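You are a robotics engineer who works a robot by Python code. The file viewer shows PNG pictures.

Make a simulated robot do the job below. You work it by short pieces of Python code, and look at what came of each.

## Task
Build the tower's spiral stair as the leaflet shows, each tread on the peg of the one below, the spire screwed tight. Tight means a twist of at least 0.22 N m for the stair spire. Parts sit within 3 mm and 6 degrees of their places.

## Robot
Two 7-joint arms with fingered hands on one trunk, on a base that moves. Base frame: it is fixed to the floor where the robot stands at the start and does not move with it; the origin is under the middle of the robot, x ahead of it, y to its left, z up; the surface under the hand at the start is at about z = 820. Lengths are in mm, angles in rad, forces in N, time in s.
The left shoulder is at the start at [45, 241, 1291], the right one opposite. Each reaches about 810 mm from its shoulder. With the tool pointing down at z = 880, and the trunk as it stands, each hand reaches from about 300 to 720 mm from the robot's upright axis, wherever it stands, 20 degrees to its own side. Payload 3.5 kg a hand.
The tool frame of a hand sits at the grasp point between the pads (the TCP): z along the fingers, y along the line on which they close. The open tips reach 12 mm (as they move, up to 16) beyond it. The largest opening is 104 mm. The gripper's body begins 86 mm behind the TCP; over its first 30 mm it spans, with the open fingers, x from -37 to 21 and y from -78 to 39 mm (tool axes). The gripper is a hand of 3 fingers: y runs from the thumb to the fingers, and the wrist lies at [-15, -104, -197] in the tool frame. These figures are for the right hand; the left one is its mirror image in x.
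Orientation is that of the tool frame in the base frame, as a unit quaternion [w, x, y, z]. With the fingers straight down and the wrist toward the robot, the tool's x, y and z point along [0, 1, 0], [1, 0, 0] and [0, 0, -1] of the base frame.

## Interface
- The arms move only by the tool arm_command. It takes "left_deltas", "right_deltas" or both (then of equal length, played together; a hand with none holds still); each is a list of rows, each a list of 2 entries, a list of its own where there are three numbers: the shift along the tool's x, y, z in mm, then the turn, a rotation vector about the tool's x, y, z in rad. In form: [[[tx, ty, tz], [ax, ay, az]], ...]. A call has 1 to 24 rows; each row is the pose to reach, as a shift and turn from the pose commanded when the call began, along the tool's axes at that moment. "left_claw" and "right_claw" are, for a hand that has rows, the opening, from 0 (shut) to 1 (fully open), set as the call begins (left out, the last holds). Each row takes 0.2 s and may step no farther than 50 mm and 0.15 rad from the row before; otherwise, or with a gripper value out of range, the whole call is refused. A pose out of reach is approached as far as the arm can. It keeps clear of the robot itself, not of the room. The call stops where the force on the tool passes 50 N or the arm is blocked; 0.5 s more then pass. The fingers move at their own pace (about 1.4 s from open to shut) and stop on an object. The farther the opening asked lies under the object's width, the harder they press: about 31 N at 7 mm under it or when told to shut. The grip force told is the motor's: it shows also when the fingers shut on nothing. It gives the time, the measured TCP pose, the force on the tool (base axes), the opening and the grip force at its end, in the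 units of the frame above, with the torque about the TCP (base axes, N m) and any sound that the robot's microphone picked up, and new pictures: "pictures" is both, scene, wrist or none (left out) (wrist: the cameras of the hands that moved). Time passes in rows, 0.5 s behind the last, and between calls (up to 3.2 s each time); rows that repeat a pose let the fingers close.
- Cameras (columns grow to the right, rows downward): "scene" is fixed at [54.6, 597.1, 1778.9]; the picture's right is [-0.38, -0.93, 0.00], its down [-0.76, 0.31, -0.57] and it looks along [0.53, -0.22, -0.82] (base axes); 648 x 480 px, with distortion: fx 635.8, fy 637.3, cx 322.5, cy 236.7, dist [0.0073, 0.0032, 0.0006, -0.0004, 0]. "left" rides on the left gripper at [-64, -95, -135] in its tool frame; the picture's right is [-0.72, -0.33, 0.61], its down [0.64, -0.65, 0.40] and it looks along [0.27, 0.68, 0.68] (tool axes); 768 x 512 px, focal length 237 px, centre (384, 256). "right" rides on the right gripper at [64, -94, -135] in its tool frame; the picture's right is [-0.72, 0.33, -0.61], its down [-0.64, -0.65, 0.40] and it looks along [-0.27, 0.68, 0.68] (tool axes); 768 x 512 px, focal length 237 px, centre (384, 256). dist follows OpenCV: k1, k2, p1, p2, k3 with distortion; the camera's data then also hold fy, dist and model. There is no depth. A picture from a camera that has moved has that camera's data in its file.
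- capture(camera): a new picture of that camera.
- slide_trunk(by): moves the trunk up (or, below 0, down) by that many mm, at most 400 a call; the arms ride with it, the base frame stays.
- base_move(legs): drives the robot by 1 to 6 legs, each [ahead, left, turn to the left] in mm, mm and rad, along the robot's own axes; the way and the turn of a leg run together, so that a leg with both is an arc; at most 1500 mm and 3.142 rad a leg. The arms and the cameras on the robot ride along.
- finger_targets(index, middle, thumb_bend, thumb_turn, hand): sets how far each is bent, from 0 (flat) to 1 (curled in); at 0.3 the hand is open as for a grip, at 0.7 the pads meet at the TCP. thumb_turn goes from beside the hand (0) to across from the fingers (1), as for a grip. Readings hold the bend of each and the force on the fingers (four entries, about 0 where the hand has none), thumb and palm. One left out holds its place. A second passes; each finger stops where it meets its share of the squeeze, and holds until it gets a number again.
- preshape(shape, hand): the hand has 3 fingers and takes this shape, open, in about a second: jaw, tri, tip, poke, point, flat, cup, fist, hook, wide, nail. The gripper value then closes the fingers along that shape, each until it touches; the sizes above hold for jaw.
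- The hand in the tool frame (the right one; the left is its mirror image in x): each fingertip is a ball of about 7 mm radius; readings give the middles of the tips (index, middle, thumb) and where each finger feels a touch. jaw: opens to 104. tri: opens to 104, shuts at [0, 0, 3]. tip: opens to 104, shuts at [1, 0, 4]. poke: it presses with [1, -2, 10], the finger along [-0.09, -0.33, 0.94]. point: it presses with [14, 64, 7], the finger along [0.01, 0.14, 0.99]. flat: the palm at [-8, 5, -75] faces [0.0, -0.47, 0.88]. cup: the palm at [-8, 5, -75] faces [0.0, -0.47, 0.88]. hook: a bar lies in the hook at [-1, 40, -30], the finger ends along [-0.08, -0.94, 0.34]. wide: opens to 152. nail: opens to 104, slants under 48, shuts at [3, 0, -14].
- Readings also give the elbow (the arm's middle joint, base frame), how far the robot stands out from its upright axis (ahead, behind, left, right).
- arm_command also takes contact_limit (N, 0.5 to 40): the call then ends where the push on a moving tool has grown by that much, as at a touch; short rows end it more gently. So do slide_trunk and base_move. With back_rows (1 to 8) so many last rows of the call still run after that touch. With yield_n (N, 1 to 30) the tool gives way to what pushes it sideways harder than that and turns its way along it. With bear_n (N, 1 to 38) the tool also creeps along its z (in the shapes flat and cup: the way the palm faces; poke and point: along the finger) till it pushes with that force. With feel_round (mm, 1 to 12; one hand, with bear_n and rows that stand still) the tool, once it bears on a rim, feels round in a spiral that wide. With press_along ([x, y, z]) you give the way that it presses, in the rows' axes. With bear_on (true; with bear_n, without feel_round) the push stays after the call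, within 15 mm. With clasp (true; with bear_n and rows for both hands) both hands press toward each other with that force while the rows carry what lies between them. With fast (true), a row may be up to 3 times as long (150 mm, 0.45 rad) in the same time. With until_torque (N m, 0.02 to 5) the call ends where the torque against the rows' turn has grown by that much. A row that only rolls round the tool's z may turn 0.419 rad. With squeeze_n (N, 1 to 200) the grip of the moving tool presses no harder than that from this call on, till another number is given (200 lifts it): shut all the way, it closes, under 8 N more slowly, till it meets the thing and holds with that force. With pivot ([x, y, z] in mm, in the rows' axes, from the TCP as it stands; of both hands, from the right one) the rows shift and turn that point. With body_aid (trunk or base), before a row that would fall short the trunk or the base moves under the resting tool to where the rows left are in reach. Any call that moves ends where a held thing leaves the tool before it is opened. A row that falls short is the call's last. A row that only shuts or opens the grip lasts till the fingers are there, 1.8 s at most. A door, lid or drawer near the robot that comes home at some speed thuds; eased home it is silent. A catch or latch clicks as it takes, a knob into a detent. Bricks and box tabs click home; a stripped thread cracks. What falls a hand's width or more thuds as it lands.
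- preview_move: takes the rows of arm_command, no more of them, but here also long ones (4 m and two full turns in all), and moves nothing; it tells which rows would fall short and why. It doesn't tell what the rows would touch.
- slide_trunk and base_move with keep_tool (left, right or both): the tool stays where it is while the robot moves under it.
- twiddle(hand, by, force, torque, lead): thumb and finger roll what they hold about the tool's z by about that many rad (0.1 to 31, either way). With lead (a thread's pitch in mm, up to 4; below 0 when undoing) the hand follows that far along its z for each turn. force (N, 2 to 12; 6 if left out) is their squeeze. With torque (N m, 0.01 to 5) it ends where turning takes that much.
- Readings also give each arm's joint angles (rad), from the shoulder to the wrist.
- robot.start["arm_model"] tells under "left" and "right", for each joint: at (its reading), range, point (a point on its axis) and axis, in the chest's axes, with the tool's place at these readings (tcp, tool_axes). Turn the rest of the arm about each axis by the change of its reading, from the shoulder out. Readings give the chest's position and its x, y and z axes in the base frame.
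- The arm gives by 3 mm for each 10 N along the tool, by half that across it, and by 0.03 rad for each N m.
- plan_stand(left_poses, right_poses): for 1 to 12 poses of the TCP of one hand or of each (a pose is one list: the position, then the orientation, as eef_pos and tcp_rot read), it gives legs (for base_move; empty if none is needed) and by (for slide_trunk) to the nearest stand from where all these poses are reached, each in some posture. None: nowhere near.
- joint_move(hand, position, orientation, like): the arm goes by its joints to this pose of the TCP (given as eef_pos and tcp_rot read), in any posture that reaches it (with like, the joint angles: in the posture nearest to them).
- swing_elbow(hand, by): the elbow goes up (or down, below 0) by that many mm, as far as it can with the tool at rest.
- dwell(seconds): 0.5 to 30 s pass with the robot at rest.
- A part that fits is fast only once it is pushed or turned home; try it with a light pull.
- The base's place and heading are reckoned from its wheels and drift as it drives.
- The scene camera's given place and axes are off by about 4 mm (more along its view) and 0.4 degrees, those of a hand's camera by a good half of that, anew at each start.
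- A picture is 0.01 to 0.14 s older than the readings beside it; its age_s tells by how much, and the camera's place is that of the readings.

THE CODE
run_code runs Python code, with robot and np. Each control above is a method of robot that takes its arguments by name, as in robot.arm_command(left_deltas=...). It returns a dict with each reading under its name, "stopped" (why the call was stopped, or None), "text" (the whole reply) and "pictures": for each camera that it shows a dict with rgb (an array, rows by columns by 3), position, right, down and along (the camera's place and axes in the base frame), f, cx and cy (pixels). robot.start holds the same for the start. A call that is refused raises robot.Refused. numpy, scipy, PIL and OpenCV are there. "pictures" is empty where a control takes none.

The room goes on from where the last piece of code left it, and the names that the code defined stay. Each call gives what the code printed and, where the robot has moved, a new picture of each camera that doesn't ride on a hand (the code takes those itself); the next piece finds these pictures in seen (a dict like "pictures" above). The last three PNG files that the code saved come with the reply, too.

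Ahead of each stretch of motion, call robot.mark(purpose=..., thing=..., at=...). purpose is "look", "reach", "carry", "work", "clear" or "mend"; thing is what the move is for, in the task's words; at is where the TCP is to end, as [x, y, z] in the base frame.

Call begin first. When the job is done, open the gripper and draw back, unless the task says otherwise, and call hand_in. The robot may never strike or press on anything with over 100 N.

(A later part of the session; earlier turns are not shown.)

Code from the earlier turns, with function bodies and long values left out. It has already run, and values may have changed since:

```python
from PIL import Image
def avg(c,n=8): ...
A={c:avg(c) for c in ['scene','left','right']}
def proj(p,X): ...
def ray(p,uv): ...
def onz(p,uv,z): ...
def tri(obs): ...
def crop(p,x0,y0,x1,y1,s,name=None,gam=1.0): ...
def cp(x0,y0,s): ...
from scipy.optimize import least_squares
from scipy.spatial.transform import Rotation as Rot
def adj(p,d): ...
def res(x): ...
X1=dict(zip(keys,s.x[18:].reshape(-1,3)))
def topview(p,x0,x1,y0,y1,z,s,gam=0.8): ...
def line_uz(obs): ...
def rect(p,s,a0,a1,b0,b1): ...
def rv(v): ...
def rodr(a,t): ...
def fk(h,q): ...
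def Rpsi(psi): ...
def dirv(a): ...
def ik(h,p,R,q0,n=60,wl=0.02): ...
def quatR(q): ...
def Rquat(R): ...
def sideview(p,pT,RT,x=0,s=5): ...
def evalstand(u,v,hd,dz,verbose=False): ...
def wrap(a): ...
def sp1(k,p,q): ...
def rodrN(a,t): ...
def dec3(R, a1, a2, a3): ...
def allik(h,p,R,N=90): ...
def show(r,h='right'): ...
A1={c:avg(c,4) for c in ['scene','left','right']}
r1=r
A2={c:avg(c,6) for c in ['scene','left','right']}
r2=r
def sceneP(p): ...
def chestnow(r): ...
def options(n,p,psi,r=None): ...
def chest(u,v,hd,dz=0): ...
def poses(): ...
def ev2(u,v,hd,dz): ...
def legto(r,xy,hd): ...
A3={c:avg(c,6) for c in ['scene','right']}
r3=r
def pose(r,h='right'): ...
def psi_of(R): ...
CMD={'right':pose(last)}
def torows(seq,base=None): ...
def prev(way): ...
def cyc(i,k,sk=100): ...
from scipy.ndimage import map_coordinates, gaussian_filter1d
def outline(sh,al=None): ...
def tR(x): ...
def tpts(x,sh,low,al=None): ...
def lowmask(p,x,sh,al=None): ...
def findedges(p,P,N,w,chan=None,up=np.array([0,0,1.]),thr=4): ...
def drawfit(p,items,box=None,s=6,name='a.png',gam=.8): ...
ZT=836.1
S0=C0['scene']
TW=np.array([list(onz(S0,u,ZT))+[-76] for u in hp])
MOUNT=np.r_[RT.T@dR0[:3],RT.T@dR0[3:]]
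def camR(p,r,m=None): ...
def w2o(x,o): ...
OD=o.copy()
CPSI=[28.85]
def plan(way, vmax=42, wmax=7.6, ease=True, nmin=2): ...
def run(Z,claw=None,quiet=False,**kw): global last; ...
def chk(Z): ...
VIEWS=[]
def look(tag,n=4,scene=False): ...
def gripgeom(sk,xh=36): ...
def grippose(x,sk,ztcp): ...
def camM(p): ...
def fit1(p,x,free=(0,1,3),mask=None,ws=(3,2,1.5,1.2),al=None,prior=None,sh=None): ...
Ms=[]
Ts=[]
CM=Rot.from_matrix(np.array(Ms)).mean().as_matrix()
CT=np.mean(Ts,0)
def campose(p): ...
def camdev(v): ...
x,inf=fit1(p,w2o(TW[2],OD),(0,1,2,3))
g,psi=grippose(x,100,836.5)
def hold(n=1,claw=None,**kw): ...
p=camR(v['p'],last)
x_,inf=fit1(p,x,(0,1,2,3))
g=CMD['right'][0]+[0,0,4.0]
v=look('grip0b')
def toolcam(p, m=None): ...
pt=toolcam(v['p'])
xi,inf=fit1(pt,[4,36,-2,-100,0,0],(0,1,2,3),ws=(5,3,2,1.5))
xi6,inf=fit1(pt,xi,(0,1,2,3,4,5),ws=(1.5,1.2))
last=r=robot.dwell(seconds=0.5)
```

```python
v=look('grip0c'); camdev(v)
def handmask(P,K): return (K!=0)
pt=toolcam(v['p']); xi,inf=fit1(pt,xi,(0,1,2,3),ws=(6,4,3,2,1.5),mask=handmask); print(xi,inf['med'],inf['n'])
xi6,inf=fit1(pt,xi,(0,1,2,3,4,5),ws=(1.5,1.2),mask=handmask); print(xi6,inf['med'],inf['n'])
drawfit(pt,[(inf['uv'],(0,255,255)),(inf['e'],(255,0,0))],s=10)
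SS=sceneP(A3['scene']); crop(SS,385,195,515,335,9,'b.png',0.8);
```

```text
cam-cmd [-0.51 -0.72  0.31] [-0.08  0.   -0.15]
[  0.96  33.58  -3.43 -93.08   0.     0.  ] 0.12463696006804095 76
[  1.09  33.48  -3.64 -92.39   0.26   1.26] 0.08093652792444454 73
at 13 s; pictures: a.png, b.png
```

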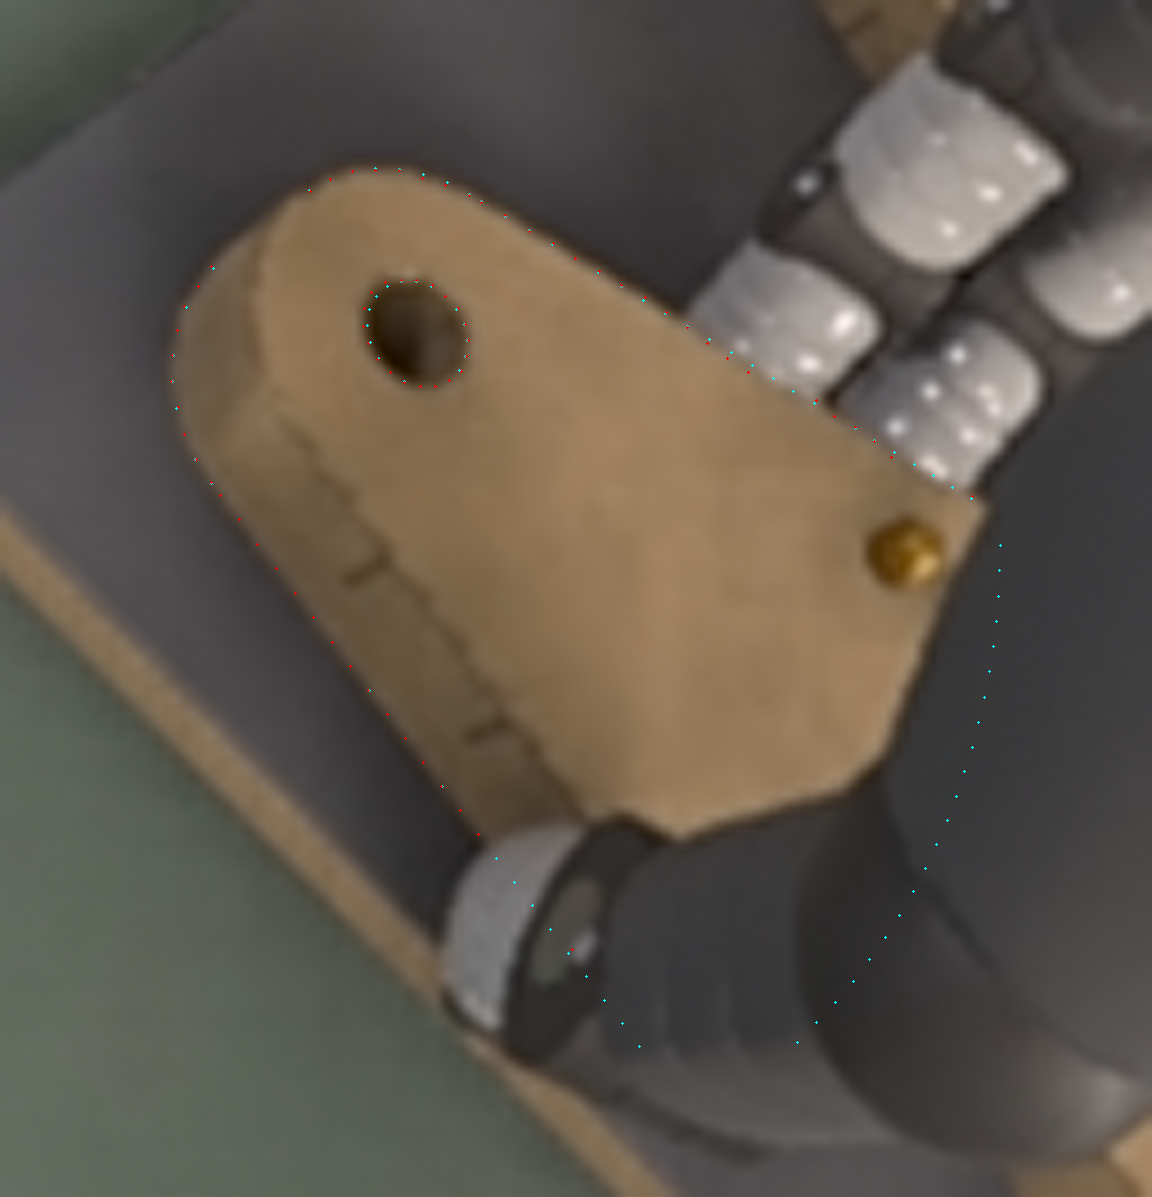

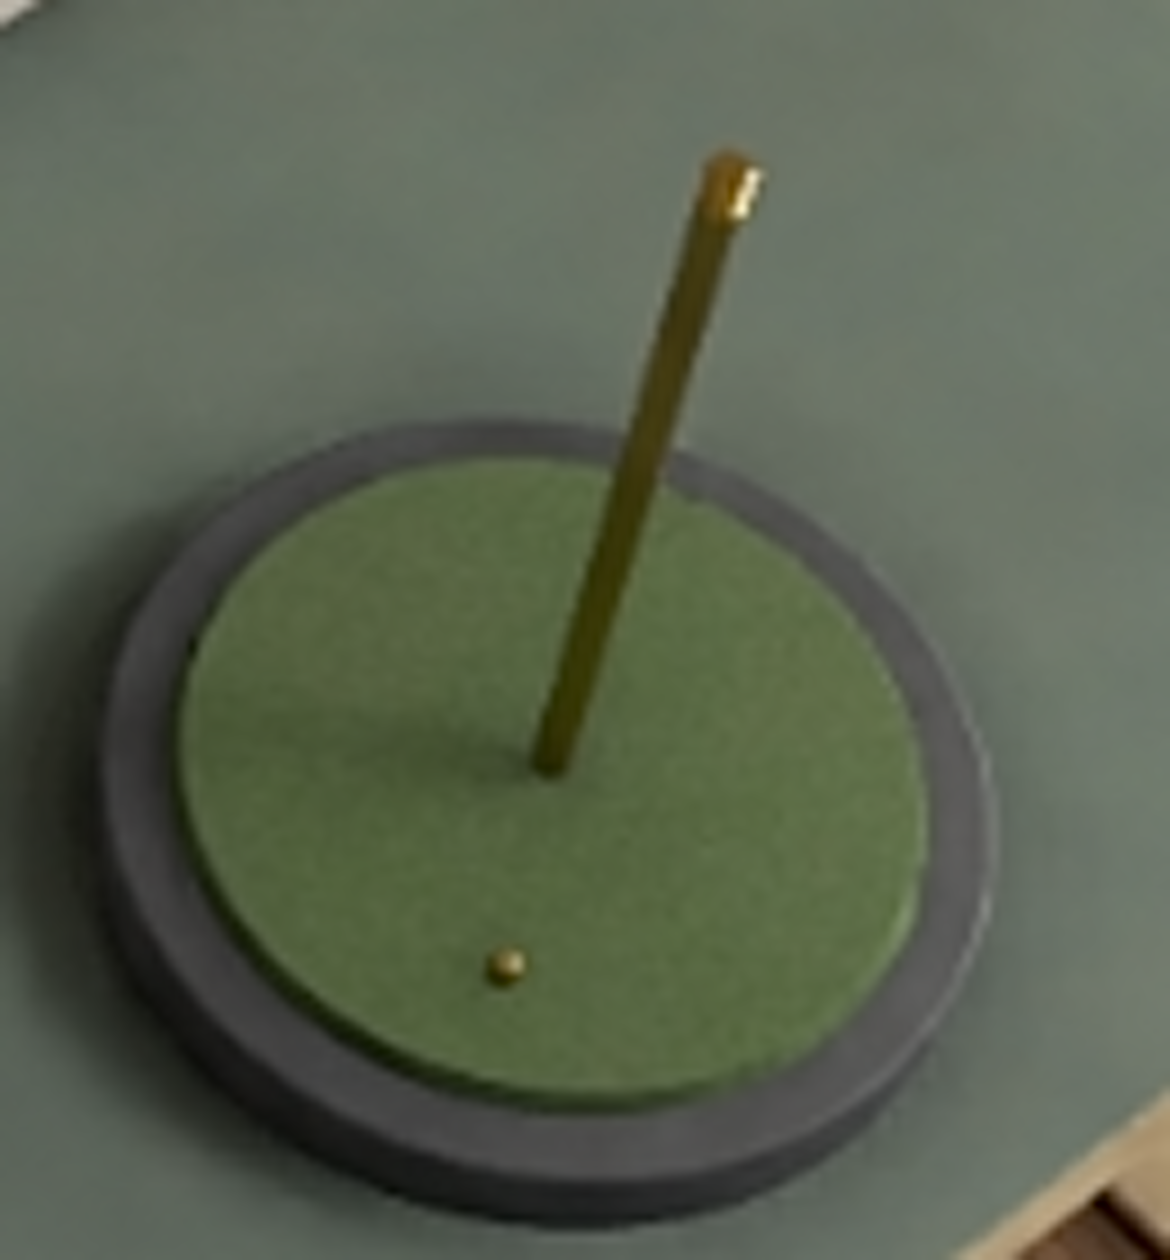

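```python
ft=onz(SS,cp(385,195,9)(549,762),840.6); pg=onz(SS,cp(385,195,9)(506,966),843.0); tp=onz(SS,cp(385,195,9)(735,168),1026.2)
print(ft,pg,tp,np.degrees(np.arctan2(*(pg-ft)[1::-1])),np.linalg.norm((pg-ft)[:2]))
print('start:',np.degrees(np.arctan2(*(X1['bpeg']-X1['rodfoot'])[1::-1])))
# peg angle on the treads, from the hand camera
pu=cp(0,0,1)
vis=toolcam(VIEWS[-1]['p']); 
RODO=w2o(np.r_[ft[:2],0],OD); RODO[2]=0; print(RODO)
def placepose(xi,th,rodxy,ztcp):
    psi=th-xi[3]; p=np.r_[rodxy[:2],0]-rv([0,0,np.radians(psi)])@np.r_[xi[:2],0]; p[2]=ztcp
    return p,psi
th0=159.0-360
t,psi=placepose(xi,th0,RODO,1030+14+30); print(t,psi)
g=CMD['right'][0]
Z=plan([(g+[0,0,25],CPSI[0]),(g+[20,-50,95],10),([535,450,1030],-45),([490,260,1076],psi+12),(t,psi)])
print(Z)
ok=chk(np.vstack([Z,[np.r_[t[:2],z,psi] for z in (1030,980,920,860)]]))
```

```text
[502.14 194.45 840.6 ] [464.97 223.86 843.  ] [ 502.73  192.25 1026.2 ] 141.65393746249606 47.40316617485447
start: 140.66062692007645
[506.76 186.73   0.  ]
[ 475.11  197.98 1074.  ] -107.92192142384246
[[ 480.42  682.94  863.33   25.41]
 [ 487.04  668.06  900.47   20.81]
 [ 496.88  643.7   926.19   13.3 ]
 [ 504.27  619.16  946.55    5.79]
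 [ 511.07  594.69  964.04   -1.72]
 [ 517.54  570.22  979.07   -9.23]
 [ 523.39  545.63  992.1   -16.74]
 [ 528.35  520.81 1003.54  -24.25]
 [ 532.13  495.63 1013.76  -31.76]
 [ 534.43  469.98 1023.16  -39.27]
 [ 534.9   443.76 1032.12  -46.78]
 [ 532.54  417.7  1041.36  -54.29]
 [ 527.51  391.71 1050.61  -61.8 ]
 [ 520.51  365.27 1059.27  -69.31]
 [ 512.23  337.84 1066.71  -76.82]
 [ 503.33  308.9  1072.34  -84.33]
 [ 494.52  277.91 1075.51  -91.84]
 [ 486.1   243.7  1075.86  -99.34]
 [ 478.5   212.08 1074.83 -105.34]
 [ 475.11  197.98 1074.   -107.92]]
24 rows: right hand would fall short: row 15, 16, 17, 18, 19, 20, 21, 22, 23, 24 (row 15: joint 3, 6 at its end (1 is at the shoulder); short by 24.0 mm and 0.105 rad; another posture of the arm reaches the last pose; with body_aid the robot looks for a place from which the rows are in reach)
at 13 s; pictures: scene
```

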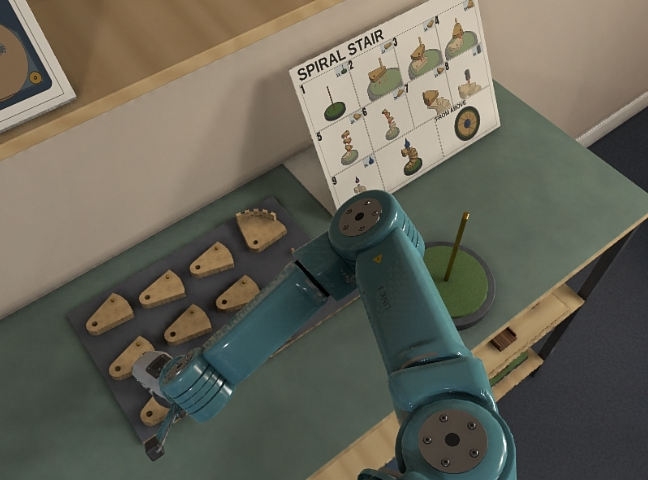

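```python
def chk(Z,quiet=False):
    idx=np.unique(np.round(np.linspace(0,len(Z)-1,min(24,len(Z)))).astype(int))
    t=robot.preview_move(right_deltas=torows([(x[:3],Rpsi(x[3])) for x in Z[idx]]))['text'].split('\n')[0]
    if not quiet: print(len(Z),'rows:',t[:170])
    return t.startswith('every row')
def carry(t,psi,bx,f1,f2,zf=0.75):
    g=CMD['right'][0]; p0=CPSI[0]; d=t-g; n=np.array([-d[1],d[0],0]); n/=np.linalg.norm(n)
    P=lambda a,b,z: np.r_[(g+a*d+b*n)[:2],z]
    return plan([(g+[0,0,25],p0),(P(.12,bx*.4,g[2]+95),p0+(psi-p0)*f1*.2),(P(.5,bx,g[2]+d[2]*zf),p0+(psi-p0)*f1),(P(.85,bx*.45,t[2]),p0+(psi-p0)*f2),(t,psi)])
for bx in [0,50,-40]:
    for f1,f2 in [(0.1,.5),(0.25,.7),(.4,.8),(.7,.95)]:
        Z=carry(t,psi,bx,f1,f2); print(bx,f1,f2,end=' '); chk(np.vstack([Z,[np.r_[t[:2],z,psi] for z in (1030,980,920,860)]]))
```

```text
0 0.1 0.5 29 rows: right hand would fall short: row 6, 7, 8, 9, 10, 11, 12, 13 (row 6: joint 4 at its end (1 is at the shoulder); short by 31.0 mm and 0.035 rad; another posture of the arm 
0 0.25 0.7 27 rows: right hand would fall short: row 6, 7, 8, 9, 10, 11, 12, 13, 14 (row 6: joint 4 at its end (1 is at the shoulder); short by 32.0 mm and 0.07 rad; another posture of the a
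0 0.4 0.8 25 rows: right hand would fall short: row 8, 9, 10, 11 (row 8: joint 4 at its end (1 is at the shoulder); short by 32.0 mm and 0.122 rad; another posture of the arm reaches the la
0 0.7 0.95 25 rows: right hand would fall short: row 15, 16, 17, 18, 19, 20, 21, 22, 23, 24 (row 15: joint 3, 6 at its end (1 is at the shoulder); short by 11.0 mm and 0.035 rad; another pos
50 0.1 0.5 30 rows: every row is in reach
50 0.25 0.7 27 rows: every row is in reach
50 0.4 0.8 25 rows: every row is in reach
50 0.7 0.95 26 rows: right hand would fall short: row 17, 18, 19, 20, 21, 22, 23, 24 (row 17: joint 3, 6 at its end (1 is at the shoulder); short by 40.0 mm and 0.122 rad; another posture of 
-40 0.1 0.5 29 rows: right hand would fall short: row 4, 5, 6, 7, 8, 9, 10, 11, 12, 13, 14, 15, 16, 17, 18, 19, 20, 21, 22 (row 4: joint 4 at its end (1 is at the shoulder); short by 11.0 mm 
-40 0.25 0.7 27 rows: right hand would fall short: row 5, 6, 7, 8, 9, 10, 11, 12, 13, 14, 15, 16, 17, 18, 19, 20, 21 (row 5: joint 4 at its end (1 is at the shoulder); short by 45.0 mm and 0.0
-40 0.4 0.8 25 rows: right hand would fall short: row 6, 7, 8, 9, 10, 11, 12, 13, 14, 15, 16, 17, 18, 19, 20, 21, 22, 23, 24 (row 6: joint 4 at its end (1 is at the shoulder); short by 35.0 m
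-40 0.7 0.95 25 rows: right hand would fall short: row 15, 16, 17, 18, 19, 20, 21, 22, 23, 24 (row 15: joint 3, 6 at its end (1 is at the shoulder); short by 26.0 mm and 0.087 rad; another pos
at 13 s; pictures: scene
```

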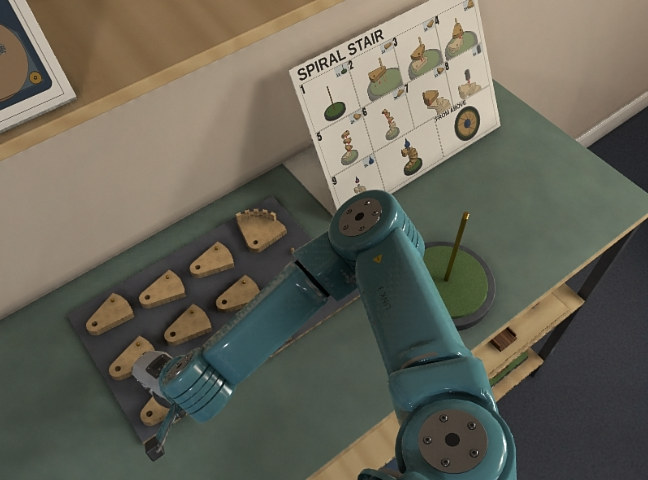

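```python
Z=carry(t,psi,55,.35,.77)
if chk(np.vstack([Z,[np.r_[t[:2],z,psi] for z in (1030,980,920,860)]])):
    robot.mark(purpose='carry',thing='first tread',at=[float(t[0]),float(t[1]),858.])
    r=run(Z); v=look('hov0',scene=True); camdev(v)
    pt=toolcam(v['p']); xi,inf=fit1(pt,xi,(0,1,2,3),ws=(4,3,2,1.5),mask=handmask); print(xi,inf['med'],inf['n'])
    drawfit(pt,[(inf['uv'],(0,255,255))],box=[220,230,420,450],s=6)
    crop(v['s'],400,150,540,340,7,'b.png',0.8)
```

```text
25 rows: every row is in reach
stop: None | t 17.9
 pos [471.4, 197.1, 1073.7] psi -108.19 zaxis [-0. -0. -1.] F [-0.4, -0.5, -1.0] T [-0.02, 0.01, -0.01] open 38.0 grip 14.5
 q [0.785, 1.974, -0.757, 1.99, -1.686, 1.929, -0.661] elbow [252.8, 160.8, 1307.0] chest [22.1, 635.0, 1220.4]
 tips [[6.2, 21.3, 5.1], [-11.0, 25.8, 3.3], [-0.1, -32.0, 3.2]] ff [8.5, 4.6, 0.0, 0.1, 12.8, 0.0]
  ['right_touch: [[4.9, 18.1, 3.9], [-12.0, 20.4, 4.2], [-0.6, -27.9, 3.0]]', "right joints allow a turn about the tool's z of: [4.189, -1.92]"]
 meas-cmd [-3.71 -0.88 -0.3 ] [-0.11  0.02 -0.27]
 cam-cmd [-1.61  1.04 -0.28] [-0.1   0.   -0.28]
[  0.25  33.45  -3.46 -93.47   0.     0.  ] 0.14481120338024167 68
at 18 s; pictures: scene, a.png, b.png
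```

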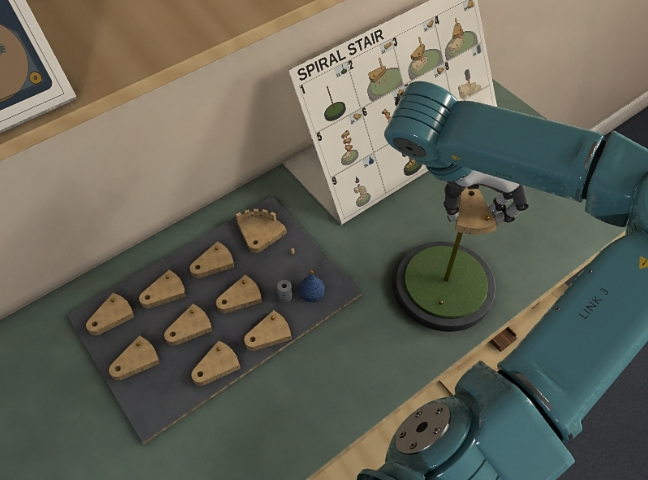

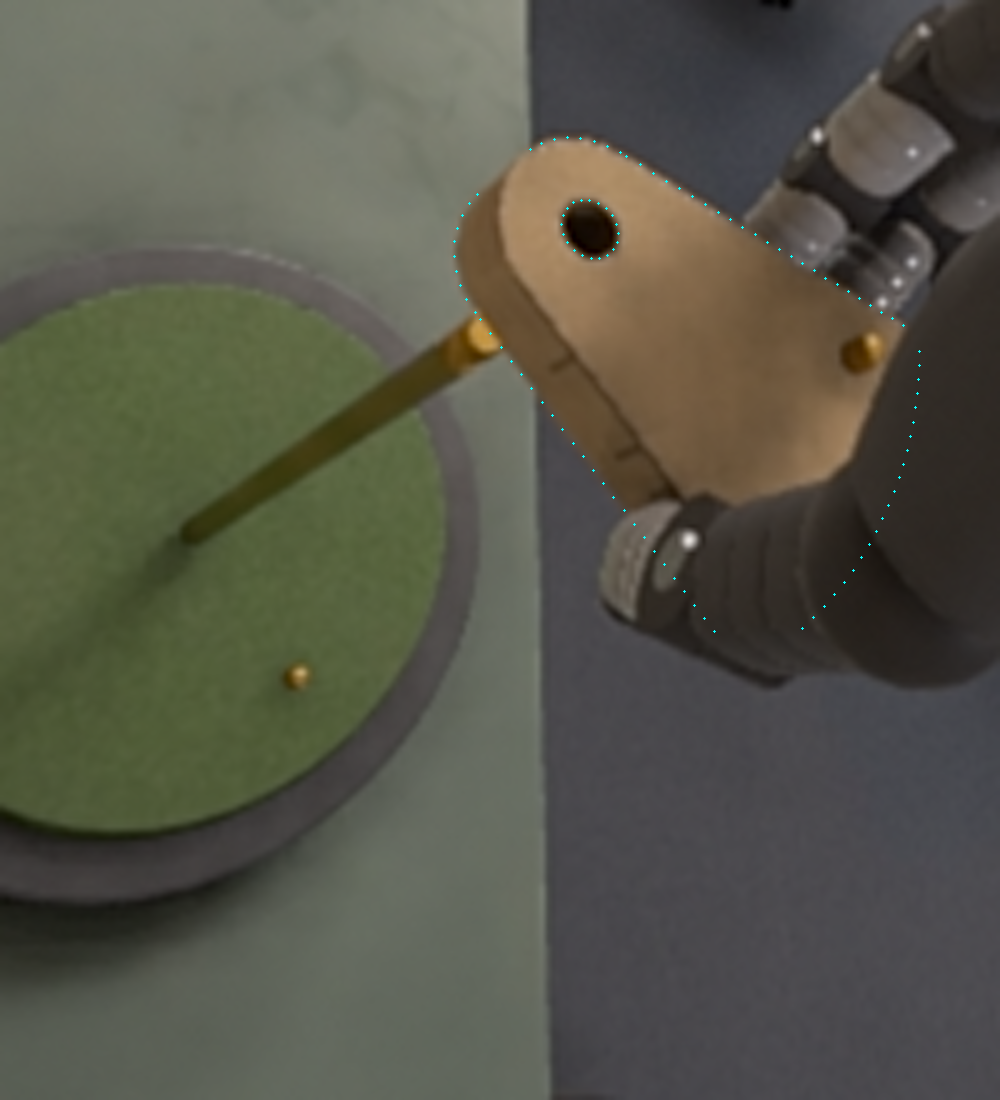

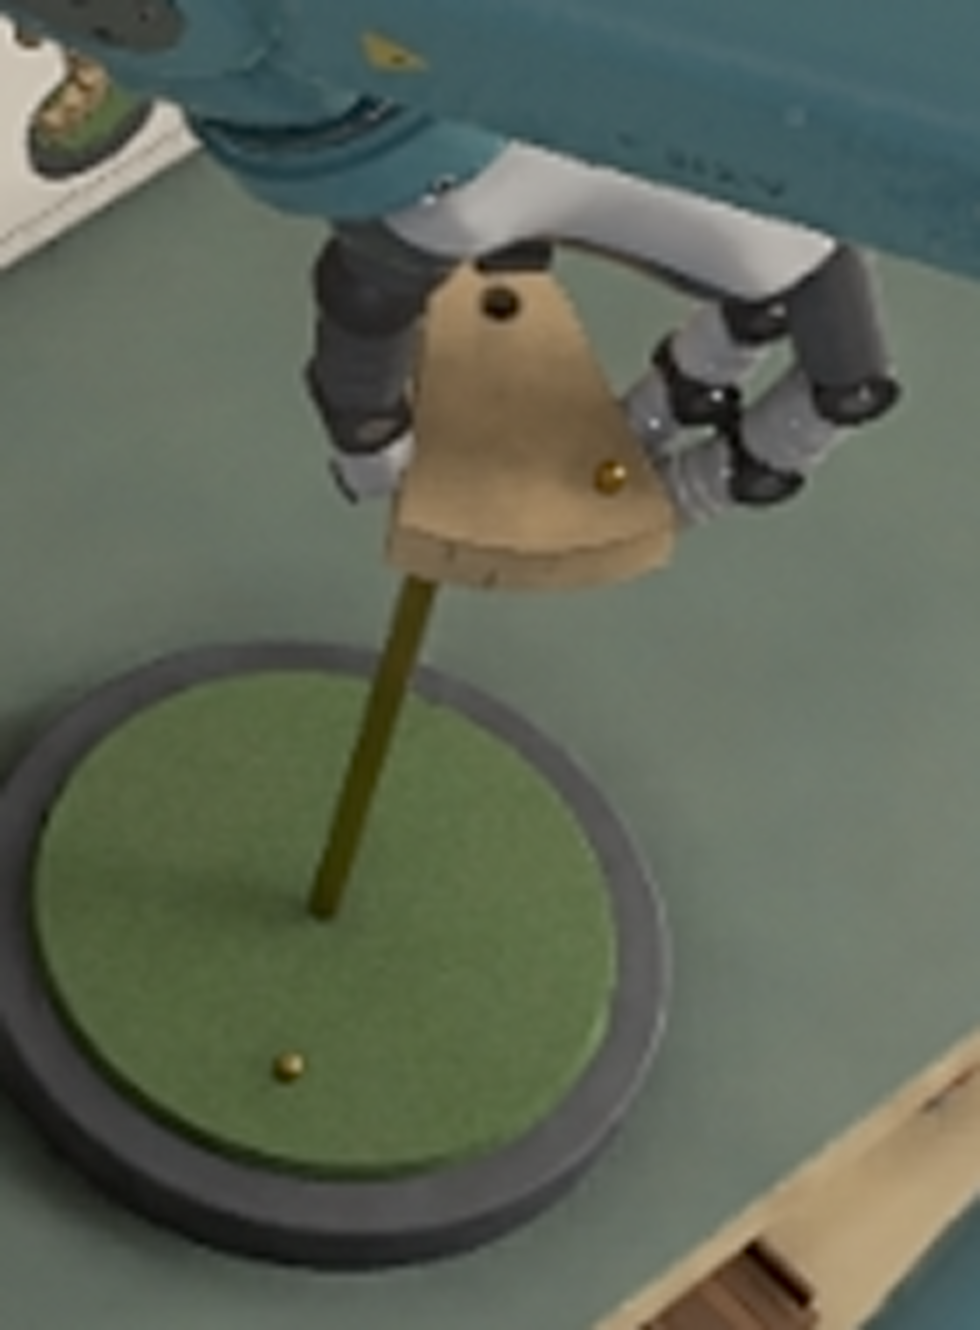

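```python
def rodcentres(p,xy,z0,z1,n=40,rr=4.0,w=2.5):
    z=np.linspace(z0,z1,n); P=np.stack([np.full(n,xy[0]),np.full(n,xy[1]),z],-1)
    d=P[0]-p['position']; side=np.array([-d[1],d[0],0]); side/=np.linalg.norm(side)
    uv=proj(p,P); t=proj(p,P+[0,0,1.])-uv; nn=np.stack([t[:,1],-t[:,0]],-1); nn/=np.linalg.norm(nn,axis=1)[:,None]
    hw=np.abs(np.einsum('ij,ij->i',proj(p,P+side*rr)-uv,nn))
    g=p['rgb'][...,2].astype(np.float32); s=np.arange(-16,16.01,.125); XY=uv[:,None]+s[None,:,None]*nn[:,None]
    V=map_coordinates(g,[XY[...,1],XY[...,0]],order=3,mode='nearest'); D=gaussian_filter1d(V,3,axis=1,order=1)*8
    out=[]
    for i in range(n):
        k=int(round(hw[i]*8)); sc_=np.roll(D[i],-k)-np.roll(D[i],k); sc_[np.abs(s)>w]=-1e9; c=s[np.argmax(sc_)]; e=[]
        for sg in (-1,1):
            m=np.abs(s-c-sg*hw[i])<1.0; dd=np.where(m,sg*D[i],-1e9); j=np.argmax(dd); a,b,c2=sg*D[i,j-1:j+2]
            e.append((s[j]+.125*np.clip((a-c2)/(2*(a-2*b+c2)-1e-9),-1,1),b))
        if min(e[0][1],e[1][1])>4: out.append(np.r_[uv[i]+nn[i]*(e[0][0]+e[1][0])/2,z[i],(e[1][0]-e[0][0])/2/hw[i]*rr])
    return np.array(out)
def rodplane(p,C):
    # plane through the camera and the rod's line: unit normal
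    V=np.array([ray(p,u) for u in C[:,:2]]); w=np.ones(len(V))
    for it in range(8):
        n=np.linalg.svd(V*w[:,None])[2][-1]; r=(V@n)*p['f']; w=1/np.sqrt(1+(r/.15)**2)
    return n,np.median(np.abs(r))
def holefit(p,X,rb=4.4,ws=(3,2,1.5,1.2)):
    X=np.array(X,float); a=np.linspace(0,2*np.pi,32,endpoint=False); D=np.stack([np.cos(a),np.sin(a),0*a],-1)
    for w in ws:
        e,n,ok,b=findedges(p,X+rb*D,-D,w)
        f=lambda q: np.einsum('ij,ij->i',proj(p,np.r_[q[:2],X[2]]+q[2]*D)-e,n)[ok]
        s_=least_squares(f,[X[0],X[1],rb],loss='cauchy',f_scale=.2); X[:2]=s_.x[:2]
    return X,s_.x[2],np.median(np.abs(s_.fun))
v=VIEWS[-1]; SV=sceneP(v['s'])
Cs=rodcentres(SS,ft[:2],850,1010); ns,e=rodplane(SS,Cs); print('scene rod',ns,e,np.median(Cs[:,3]),len(Cs),np.round(ns,4))
Cs2=rodcentres(SV,ft[:2],850,960); ns2,e=rodplane(SV,Cs2); print('now',np.round(ns2,4),e,[(np.r_[ft[:2],z]-SS['position'])@ns2-(np.r_[ft[:2],z]-SS['position'])@ns for z in (850,950)])
Hs,rb_,e=holefit(SV,onz(SV,cp(400,150,7)(499,302),1070.5),ws=(1.5,1.2)); print('scene hole',Hs,rb_,e,'off',(Hs-SV['position'])@ns)
pt=toolcam(v['p']); foot=onz(pt,cp(220,230,5)(191,532),840.6-1074); print('foot in tool',foot)
Ch=rodcentres(pt,foot[:2],-222,-62,w=4); nh,e=rodplane(pt,Ch); print('hand rod',np.round(nh,4),e,np.median(Ch[:,3]),len(Ch))
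Hh,rb_,e=holefit(pt,xi[:3]); print('hand hole',Hh,rb_,e,'off',(Hh-pt['position'])@nh)
Rz=rv([0,0,np.radians(CPSI[0])]); M=np.array([ns[:2],(Rz@nh)[:2]]); dxy=np.linalg.solve(M,[-(Hs-SV['position'])@ns,-(Hh-pt['position'])@nh]); print('move',dxy,'in tool',(Rz.T@np.r_[dxy,0]))
crop(v['p'],295,275,345,315,24,'a.png',.8);
```

```text
scene rod [0.67 0.74 0.  ] 0.045016196245261916 3.7236946062097394 40 [0.67 0.74 0.  ]
now [0.67 0.74 0.  ] 0.048352560115181825 [np.float64(0.002436671524413972), np.float64(0.02826039418044507)]
scene hole [ 505.63  192.2  1070.5 ] 4.192370976868688 0.08968236878393077 off 1.2098795034409386
foot in tool [  -0.87   30.06 -233.4 ]
hand rod [0.34 0.94 0.  ] 0.026843361972071128 3.619158781197183 40
hand hole [ 0.34 33.47 -3.46] 4.322888846832168 0.06883599019489967 off 4.114845876189236
move [-3.8   1.82] in tool [-0.57 -4.17  0.  ]
at 18 s; pictures: a.png
```

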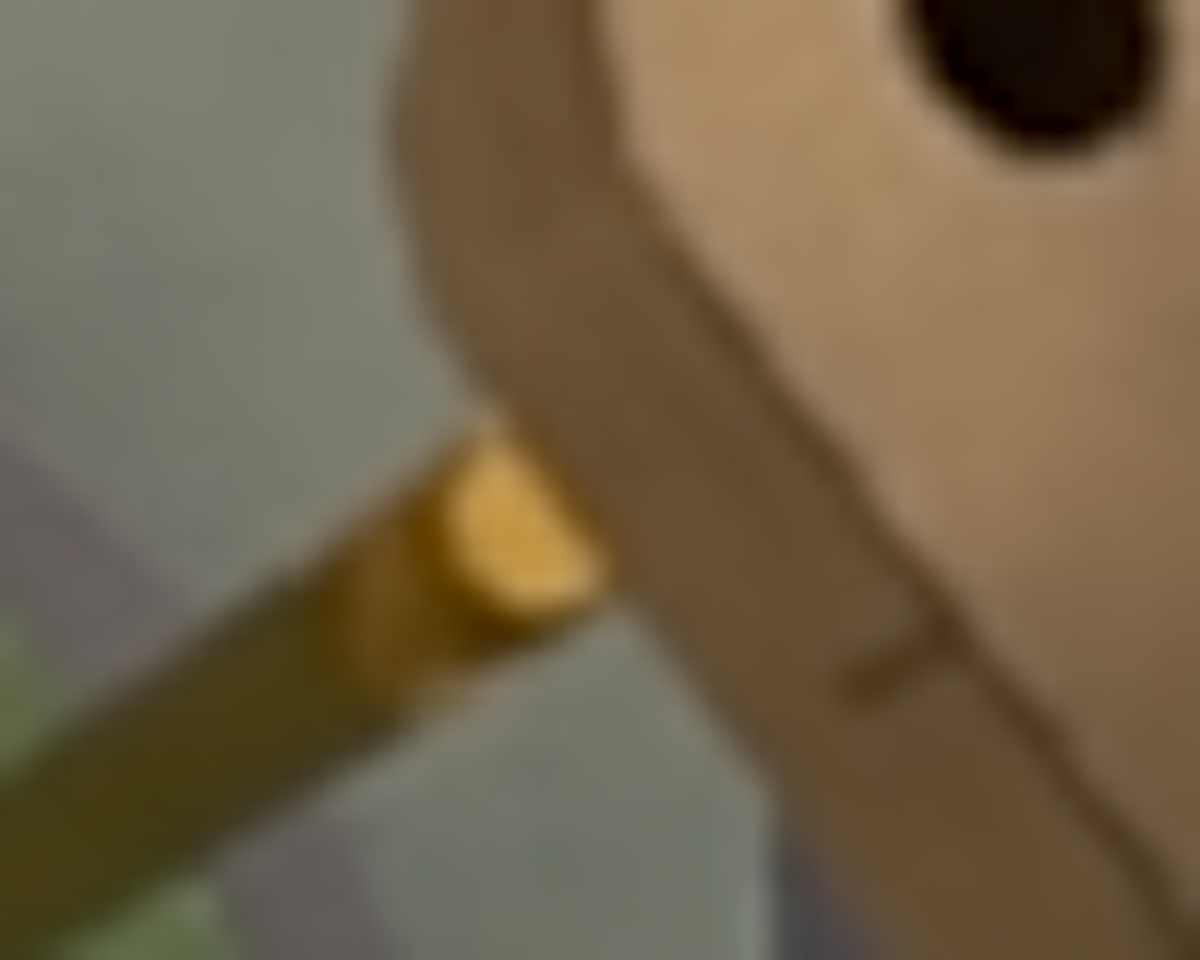

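```python
def zonaxis(p,uv,xy):
    d=ray(p,uv); o=p['position']; t=((np.array(xy[:2])-o[:2])@d[:2])/(d[:2]@d[:2]); X=o+t*d
    return X[2],np.linalg.norm(X[:2]-xy[:2])
rt=Hh+Rz.T@np.r_[dxy,0]
ztip=zonaxis(pt,cp(295,275,24)(540,515),rt); zfoot=zonaxis(pt,cp(220,230,5)(192,531),rt); print('tip',ztip,'foot',zfoot,'gap',xi[2]-14-ztip[0])
def align(v,xi,draw=True,zs=None,ztop=None):
    cz=v['cmd'][0][2]; psi_=psi_of(v['cmd'][1]); Rz=rv([0,0,np.radians(psi_)])
    pt=toolcam(v['p']); xi,inf=fit1(pt,xi,(0,1,2,3),ws=(3,2,1.5),mask=handmask)
    Hh,rb_,e=holefit(pt,xi[:3],ws=(1.5,1.2))
    z0,z1=zs or (852,min(1012,cz-52))
    Ch=rodcentres(pt,Hh[:2],z0-cz,z1-cz,w=5); nh,e2=rodplane(pt,Ch); oh=(Hh-pt['position'])@nh
    print(' in hand',xi,'med %.2f'%inf['med'],'hole',Hh,'r %.2f'%rb_,'| rod n=%d e=%.2f r=%.2f'%(len(Ch),e2,np.median(Ch[:,3])),'nz %.4f'%nh[2],'off %.2f'%oh)
    SV=sceneP(v['s']); Hw=np.r_[ft[:2],cz+xi[2]]
    Hs,rbs,es=holefit(SV,Hw,ws=(3,2,1.5,1.2)); os_=(Hs-SV['position'])@ns
    print(' scene hole',Hs,'r %.2f e %.2f off %.2f'%(rbs,es,os_))
    M=np.array([ns[:2],(Rz@nh)[:2]]); dxy=np.linalg.solve(M,[-os_,-oh]); print(' move',dxy,'det %.2f'%np.linalg.det(M))
    if draw:
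        a=drawfit(pt,[(inf['uv'],(0,255,255)),(Ch[:,:2],(255,0,0))],box=[260,235,410,375],s=6,name=None)
        u=proj(SV,Hs)[0]; b=drawfit(SV,[(u[None],(0,255,255))],box=[int(u[0])-40,int(u[1])-35,int(u[0])+40,int(u[1])+105],s=6,name=None)
        Image.fromarray(np.hstack([a,b])).save('a.png')
    return xi,dxy,dict(Hh=Hh,nh=nh,oh=oh,os=os_,pt=pt,Rz=Rz)
gap=xi[2]-14-ztip[0]
t=CMD['right'][0]+np.r_[dxy,-(gap-4)]
r=run(plan([(t,CPSI[0])],vmax=14)); v=look('near0',scene=True); camdev(v)
xi,dxy,al=align(v,xi)
```

```text
tip (np.float64(-44.59708967681752), np.float64(0.1951937039538486)) foot (np.float64(-235.37730272888066), np.float64(0.5691820743873375)) gap 27.134183431796007
stop: None | t 19.0
 pos [469.9, 201.8, 1049.0] psi -108.06 zaxis [-0. -0. -1.] F [-0.1, -0.6, 0.0] T [0.02, -0.02, 0.03] open 38.0 grip 13.9
 q [0.675, 2.002, -0.77, 2.019, -1.672, 1.81, -0.606] elbow [255.2, 167.4, 1321.5] chest [21.9, 635.3, 1220.9]
 tips [[6.2, 21.3, 5.1], [-11.0, 25.8, 3.3], [-0.1, -32.0, 3.2]] ff [8.4, 4.7, 0.0, 0.0, 12.8, 0.0]
  ['right_touch: [[4.8, 18.0, 4.5], [-11.5, 21.2, 3.9], [-1.4, -28.7, 2.3]]', "right joints allow a turn about the tool's z of: [4.189, -1.745]"]
 meas-cmd [-1.41  1.99 -1.87] [-0.23  0.04 -0.14]
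 cam-cmd [-0.52  1.51 -1.01] [-0.13 -0.06 -0.  ]
 in hand [  0.52  33.36  -3.85 -93.51   0.     0.  ] med 0.13 hole [ 0.6  33.39 -3.85] r 4.33 | rod n=40 e=0.03 r=3.66 nz 0.0011 off -0.31
 scene hole [ 501.59  195.55 1047.02] r 4.01 e 0.07 off 0.91
 move [-0.3  -0.96] det -0.99
at 19 s; pictures: scene, a.png
```

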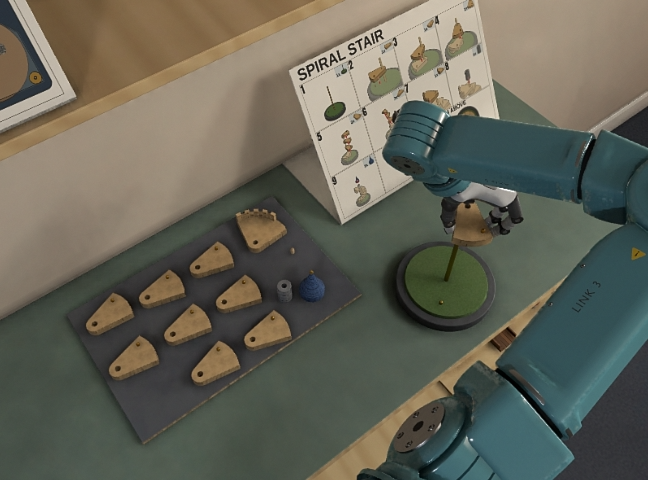

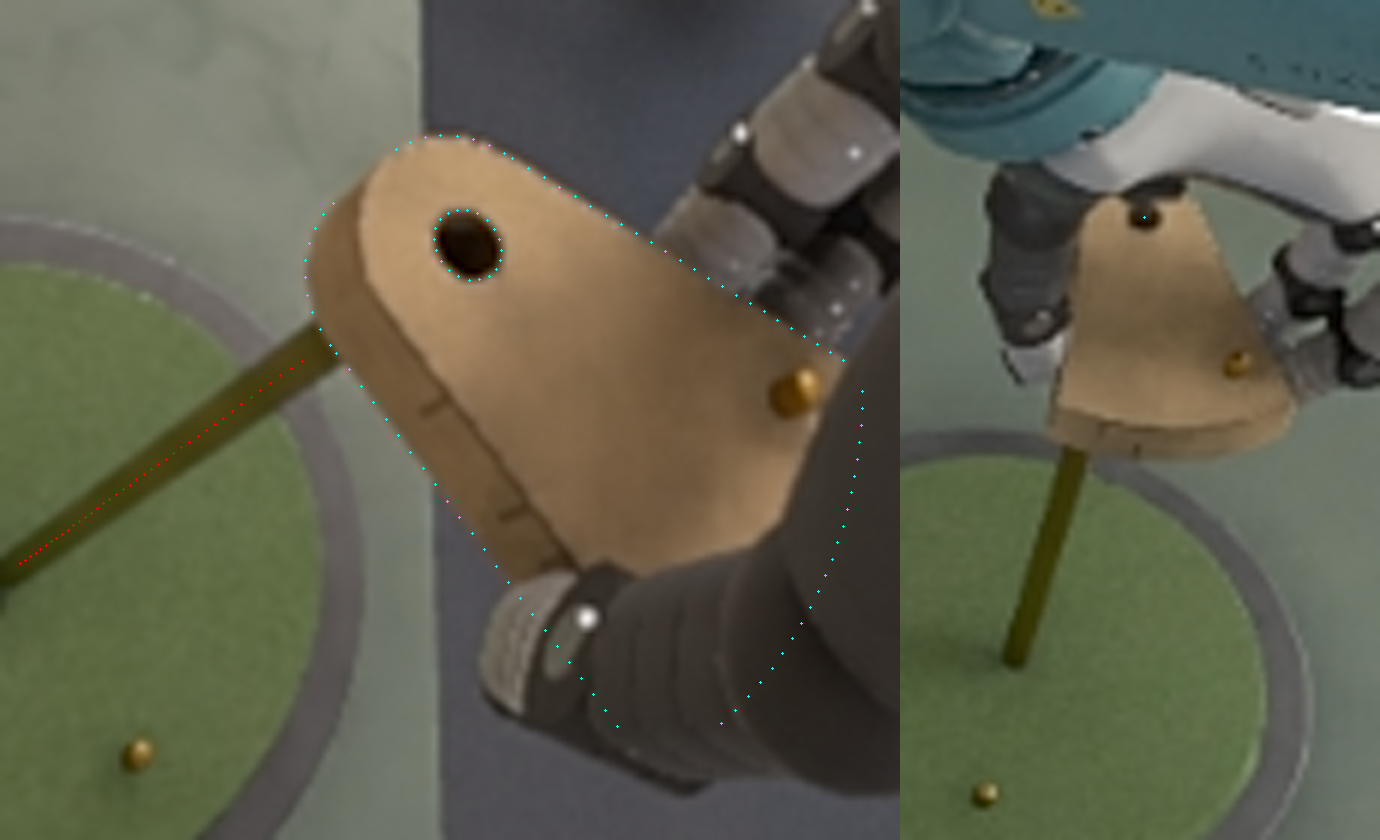

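```python
def blob(p,uv,r0):
    im=p['rgb'].astype(np.float32); c=np.array(uv,float); a=np.linspace(0,2*np.pi,36,endpoint=False); D=np.stack([np.cos(a),np.sin(a)],-1)
    for it in range(4):
        s=np.arange(0,r0+4,.2); XY=c+s[None,:,None]*D[:,None]
        V=np.stack([map_coordinates(im[...,k],[XY[...,1],XY[...,0]],order=3) for k in range(3)],-1)
        bg=V[:,(s>r0+1.8)].mean(1,keepdims=True)
        L=np.log(V+12)-np.log(bg+12); d=np.linalg.norm(L-0.6*L.mean(-1,keepdims=True),axis=-1)
        E=[]
        for i in range(36):
            m=(s>r0-2.2)&(s<r0+1.8); pk=d[i][m].max(); j=np.where(m&(d[i]>=.5*pk))[0].max()
            E.append(c+D[i]*(s[j]+.2*np.clip((d[i][j]-.5*pk)/(d[i][j]-d[i][j+1]+1e-9),0,1)))
        E=np.array(E); q=least_squares(lambda q: np.linalg.norm(E-q[:2],axis=1)-q[2],np.r_[c,r0],loss='soft_l1',f_scale=.3).x; c=q[:2]
    return c,q[2]
def ang(d): return np.degrees(np.arctan2(d[1],d[0]))
for vv,bp,tpg in [(VIEWS[-2],cp(220,230,5)(297,676),cp(220,230,5)(863,351)),(VIEWS[-1],cp(260,235,6)(137,754),cp(260,235,6)(795,392))]:
    pt=toolcam(vv['p']); cz=vv['cmd'][0][2]; x_,inf=fit1(pt,xi,(0,1,2,3),ws=(2,1.5),mask=handmask)
    ub,rb_=blob(pt,bp,2.8); ut,rt_=blob(pt,tpg,4.2)
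    rx=rt if vv is VIEWS[-2] else al['Hh']+al['Rz'].T@np.r_[dxy,0]
    for h in (1.5,2.5,3.5):
        B=onz(pt,ub,840.0-cz+h)-rx; Tp=onz(pt,ut,x_[2]+h)-x_[:3]
        print(h,'base peg r %.1f rel.axis %.2f'%(np.hypot(*B[:2]),(ang(B)-x_[3]+180)%360-180),'| own peg r %.1f %.2f'%(np.hypot(*Tp[:2]),ang(Tp)-x_[3]),rb_,rt_)
for h in (1.5,2.5,3.5):
    o_=[]
    for x in TW:
        u,_=blob(S0,proj(S0,x[:3]+48*dirv(x[3]+18)+[0,0,2.5])[0],2.0); d=onz(S0,u,ZT+h)-x[:3]; o_.append([np.hypot(*d[:2]),ang(d)-x[3]])
    u,_=blob(SS,cp(385,195,9)(506,966),2.0); d=onz(SS,u,840.6+h)-ft
    print(h,np.mean(o_,0),np.std(o_,0),'base',np.hypot(*d[:2]),ang(d))
```

```text
1.5 base peg r 48.2 rel.axis -16.58 | own peg r 49.9 18.82 2.6757934116653828 4.582474935503676
2.5 base peg r 48.1 rel.axis -16.91 | own peg r 49.2 18.11 2.6757934116653828 4.582474935503676
3.5 base peg r 48.0 rel.axis -17.23 | own peg r 48.4 17.39 2.6757934116653828 4.582474935503676
1.5 base peg r 48.2 rel.axis -16.88 | own peg r 49.8 18.93 2.751174576095747 4.480844319241887
2.5 base peg r 48.1 rel.axis -17.23 | own peg r 49.0 18.23 2.751174576095747 4.480844319241887
3.5 base peg r 48.0 rel.axis -17.58 | own peg r 48.3 17.50 2.751174576095747 4.480844319241887
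1.5 [48.42 18.57] [0.61 0.45] base 46.9578075160572 141.7820340437229
2.5 [48.11 17.97] [0.64 0.43] base 47.55001358302637 141.7287508966466
3.5 [47.8  17.37] [0.67 0.43] base 48.14225976128335 141.67677868430894
at 19 s; pictures: none, as the robot has not moved
```

```python
def about(xi,dxy,dpsi,dz=0):
    # new TCP pose: shift the hole by dxy and turn by dpsi about it
    p=CMD['right'][0]; ps=CPSI[0]; h=p+rv([0,0,np.radians(ps)])@np.r_[xi[:2],0]+np.r_[dxy,dz]
    return h-rv([0,0,np.radians(ps+dpsi)])@np.r_[xi[:2],0],ps+dpsi
def resync(r):
    CMD['right']=(pose(r)[0],CMD['right'][1])
t,psi=about(xi,dxy,1.0)
Z=np.array([np.r_[t+[0,0,-d],psi] for d in (0.7,2,4,6,9,12,16,20)])
r=run(Z,contact_limit=3); v=look('thr0',scene=True); camdev(v); print(r['text'][-400:])
xi,dxy,al=align(v,xi,zs=(852,960))
```

```text
stop: None | t 21.0
 pos [468.1, 197.3, 1030.1] psi -107.14 zaxis [-0. -0. -1.] F [0.4, -0.1, -0.5] T [-0.01, -0.01, -0.05] open 38.2 grip 14.0
 q [0.6, 2.016, -0.794, 2.03, -1.684, 1.712, -0.586] elbow [262.3, 171.6, 1328.8] chest [20.8, 634.1, 1221.7]
 tips [[6.2, 21.3, 5.1], [-11.0, 25.8, 3.3], [0.4, -33.1, 3.3]] ff [8.3, 4.5, 0.0, 0.0, 12.9, 0.0]
  ['right_touch: [[4.2, 17.3, 3.7], [-11.9, 21.2, 4.4], [-1.3, -27.4, 3.0]]', "right joints allow a turn about the tool's z of: [6.283, -1.745]"]
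 meas-cmd [-2.72 -0.99 -0.77] [-0.1   0.13 -0.21]
 cam-cmd [-1.98  0.5  -0.38] [-0.1   0.11 -0.31]
16, -0.794, 2.03, -1.684, 1.712, -0.586]
right_elbow: [262.3, 171.6, 1328.8]
right joints allow a turn about the tool's z of: [6.283, -1.745]
trunk travel left (down, up): [-316.0, 438.0]
robot x, y, heading: [-12.4, 615.6, 0.506]
stands out: [373.0, 240.0, 537.0, 643.0]
chest position: [20.8, 634.1, 1221.7]
chest axes: [[0.8714, 0.477, -0.115], [-0.4801, 0.8772, 0.0001], [0.1009, 0.0552, 0.9934]]
 in hand [ -0.68  33.18  -1.7  -94.2    0.     0.  ] med 0.20 hole [-0.77 33.69 -1.7 ] r 4.83 | rod n=40 e=0.03 r=3.70 nz 0.0008 off -0.15
 scene hole [ 501.24  193.55 1029.17] r 4.67 e 0.13 off -0.85
 move [0.6 0.6] det -0.99
at 21 s; pictures: scene, a.png
```

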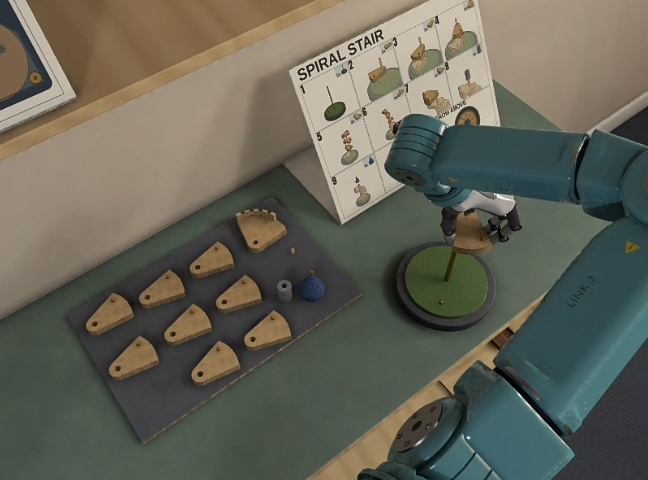

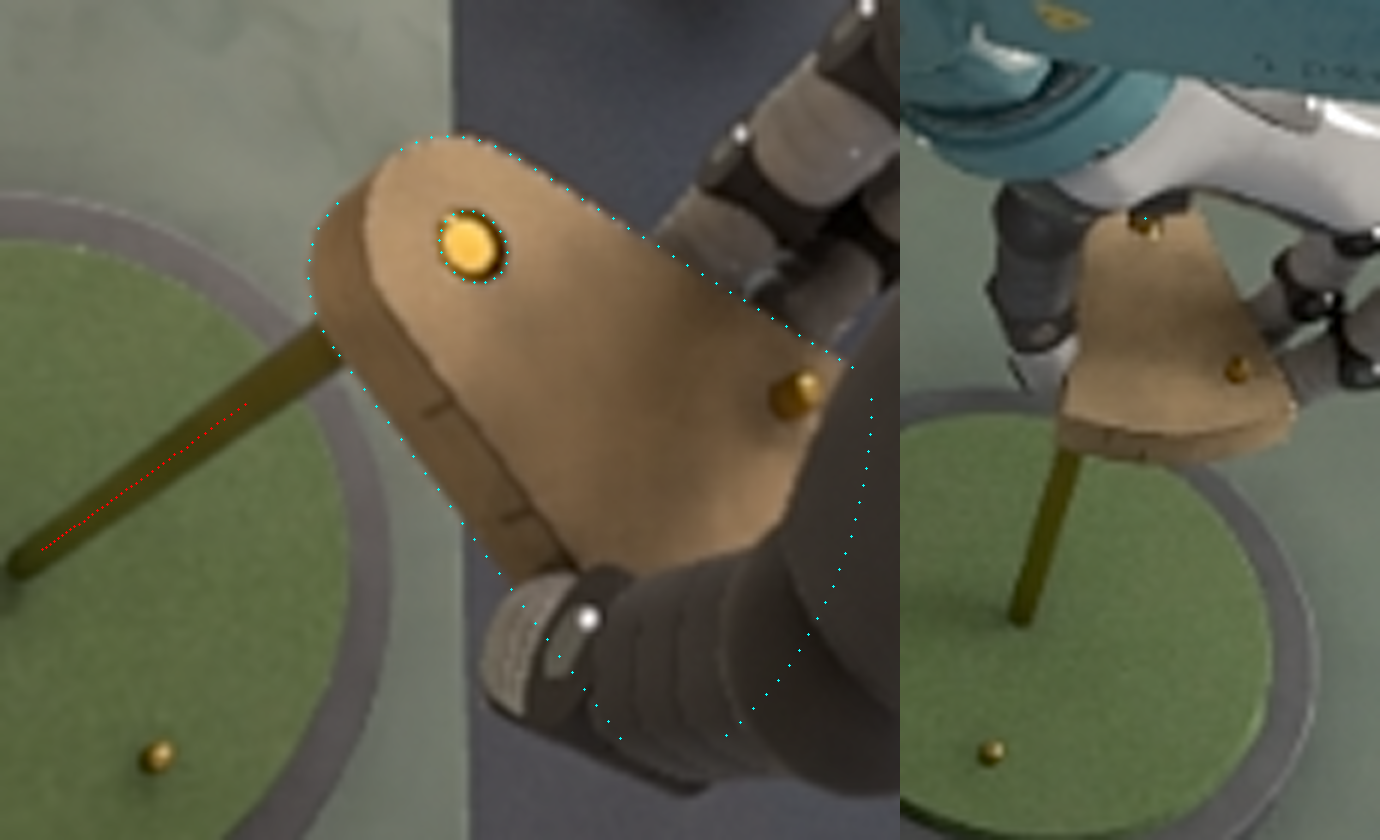

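```python
xi=np.array([0.52,33.36,-3.85,-93.5,0,0])
t=CMD['right'][0].copy(); t[2]=895
r=run(plan([(t+[.3,.3,0],CPSI[0])],vmax=10),contact_limit=6); v=look('mid0',scene=True); camdev(v)
def sidemask(P,K): return (K!=0)&(K!=4)
pt=toolcam(v['p']); x_,inf=fit1(pt,xi,(0,1,3),ws=(2,1.5),mask=sidemask); print(x_,inf['med'])
drawfit(pt,[(inf['uv'],(0,255,255))],box=[240,215,420,425],s=6);
```

```text
stop: None | t 26.9
 pos [469.6, 197.5, 893.8] psi -107.25 zaxis [-0. -0. -1.] F [-1.1, -1.4, -0.6] T [-0.02, 0.0, 0.0] open 38.2 grip 13.9
 q [0.447, 1.759, -0.953, 1.927, -1.915, 1.52, -0.412] elbow [302.8, 172.6, 1256.9] chest [20.6, 634.0, 1221.7]
 tips [[6.2, 21.3, 5.1], [-11.4, 24.8, 4.0], [1.0, -31.9, 3.2]] ff [8.5, 5.6, 0.1, 0.1, 13.6, 0.1]
  ['right_touch: [[6.8, 16.8, 4.5], [-11.8, 20.7, 3.5], [-1.4, -28.8, 2.6]]', "right joints allow a turn about the tool's z of: [6.283, -4.014]"]
 meas-cmd [-1.52 -1.09 -1.2 ] [-0.1   0.13 -0.33]
 cam-cmd [-0.92  0.05 -1.03] [-0.09  0.04 -0.39]
[  0.12  33.2   -3.85 -93.23   0.     0.  ] 0.20377302530292152
at 27 s; pictures: scene, a.png
```

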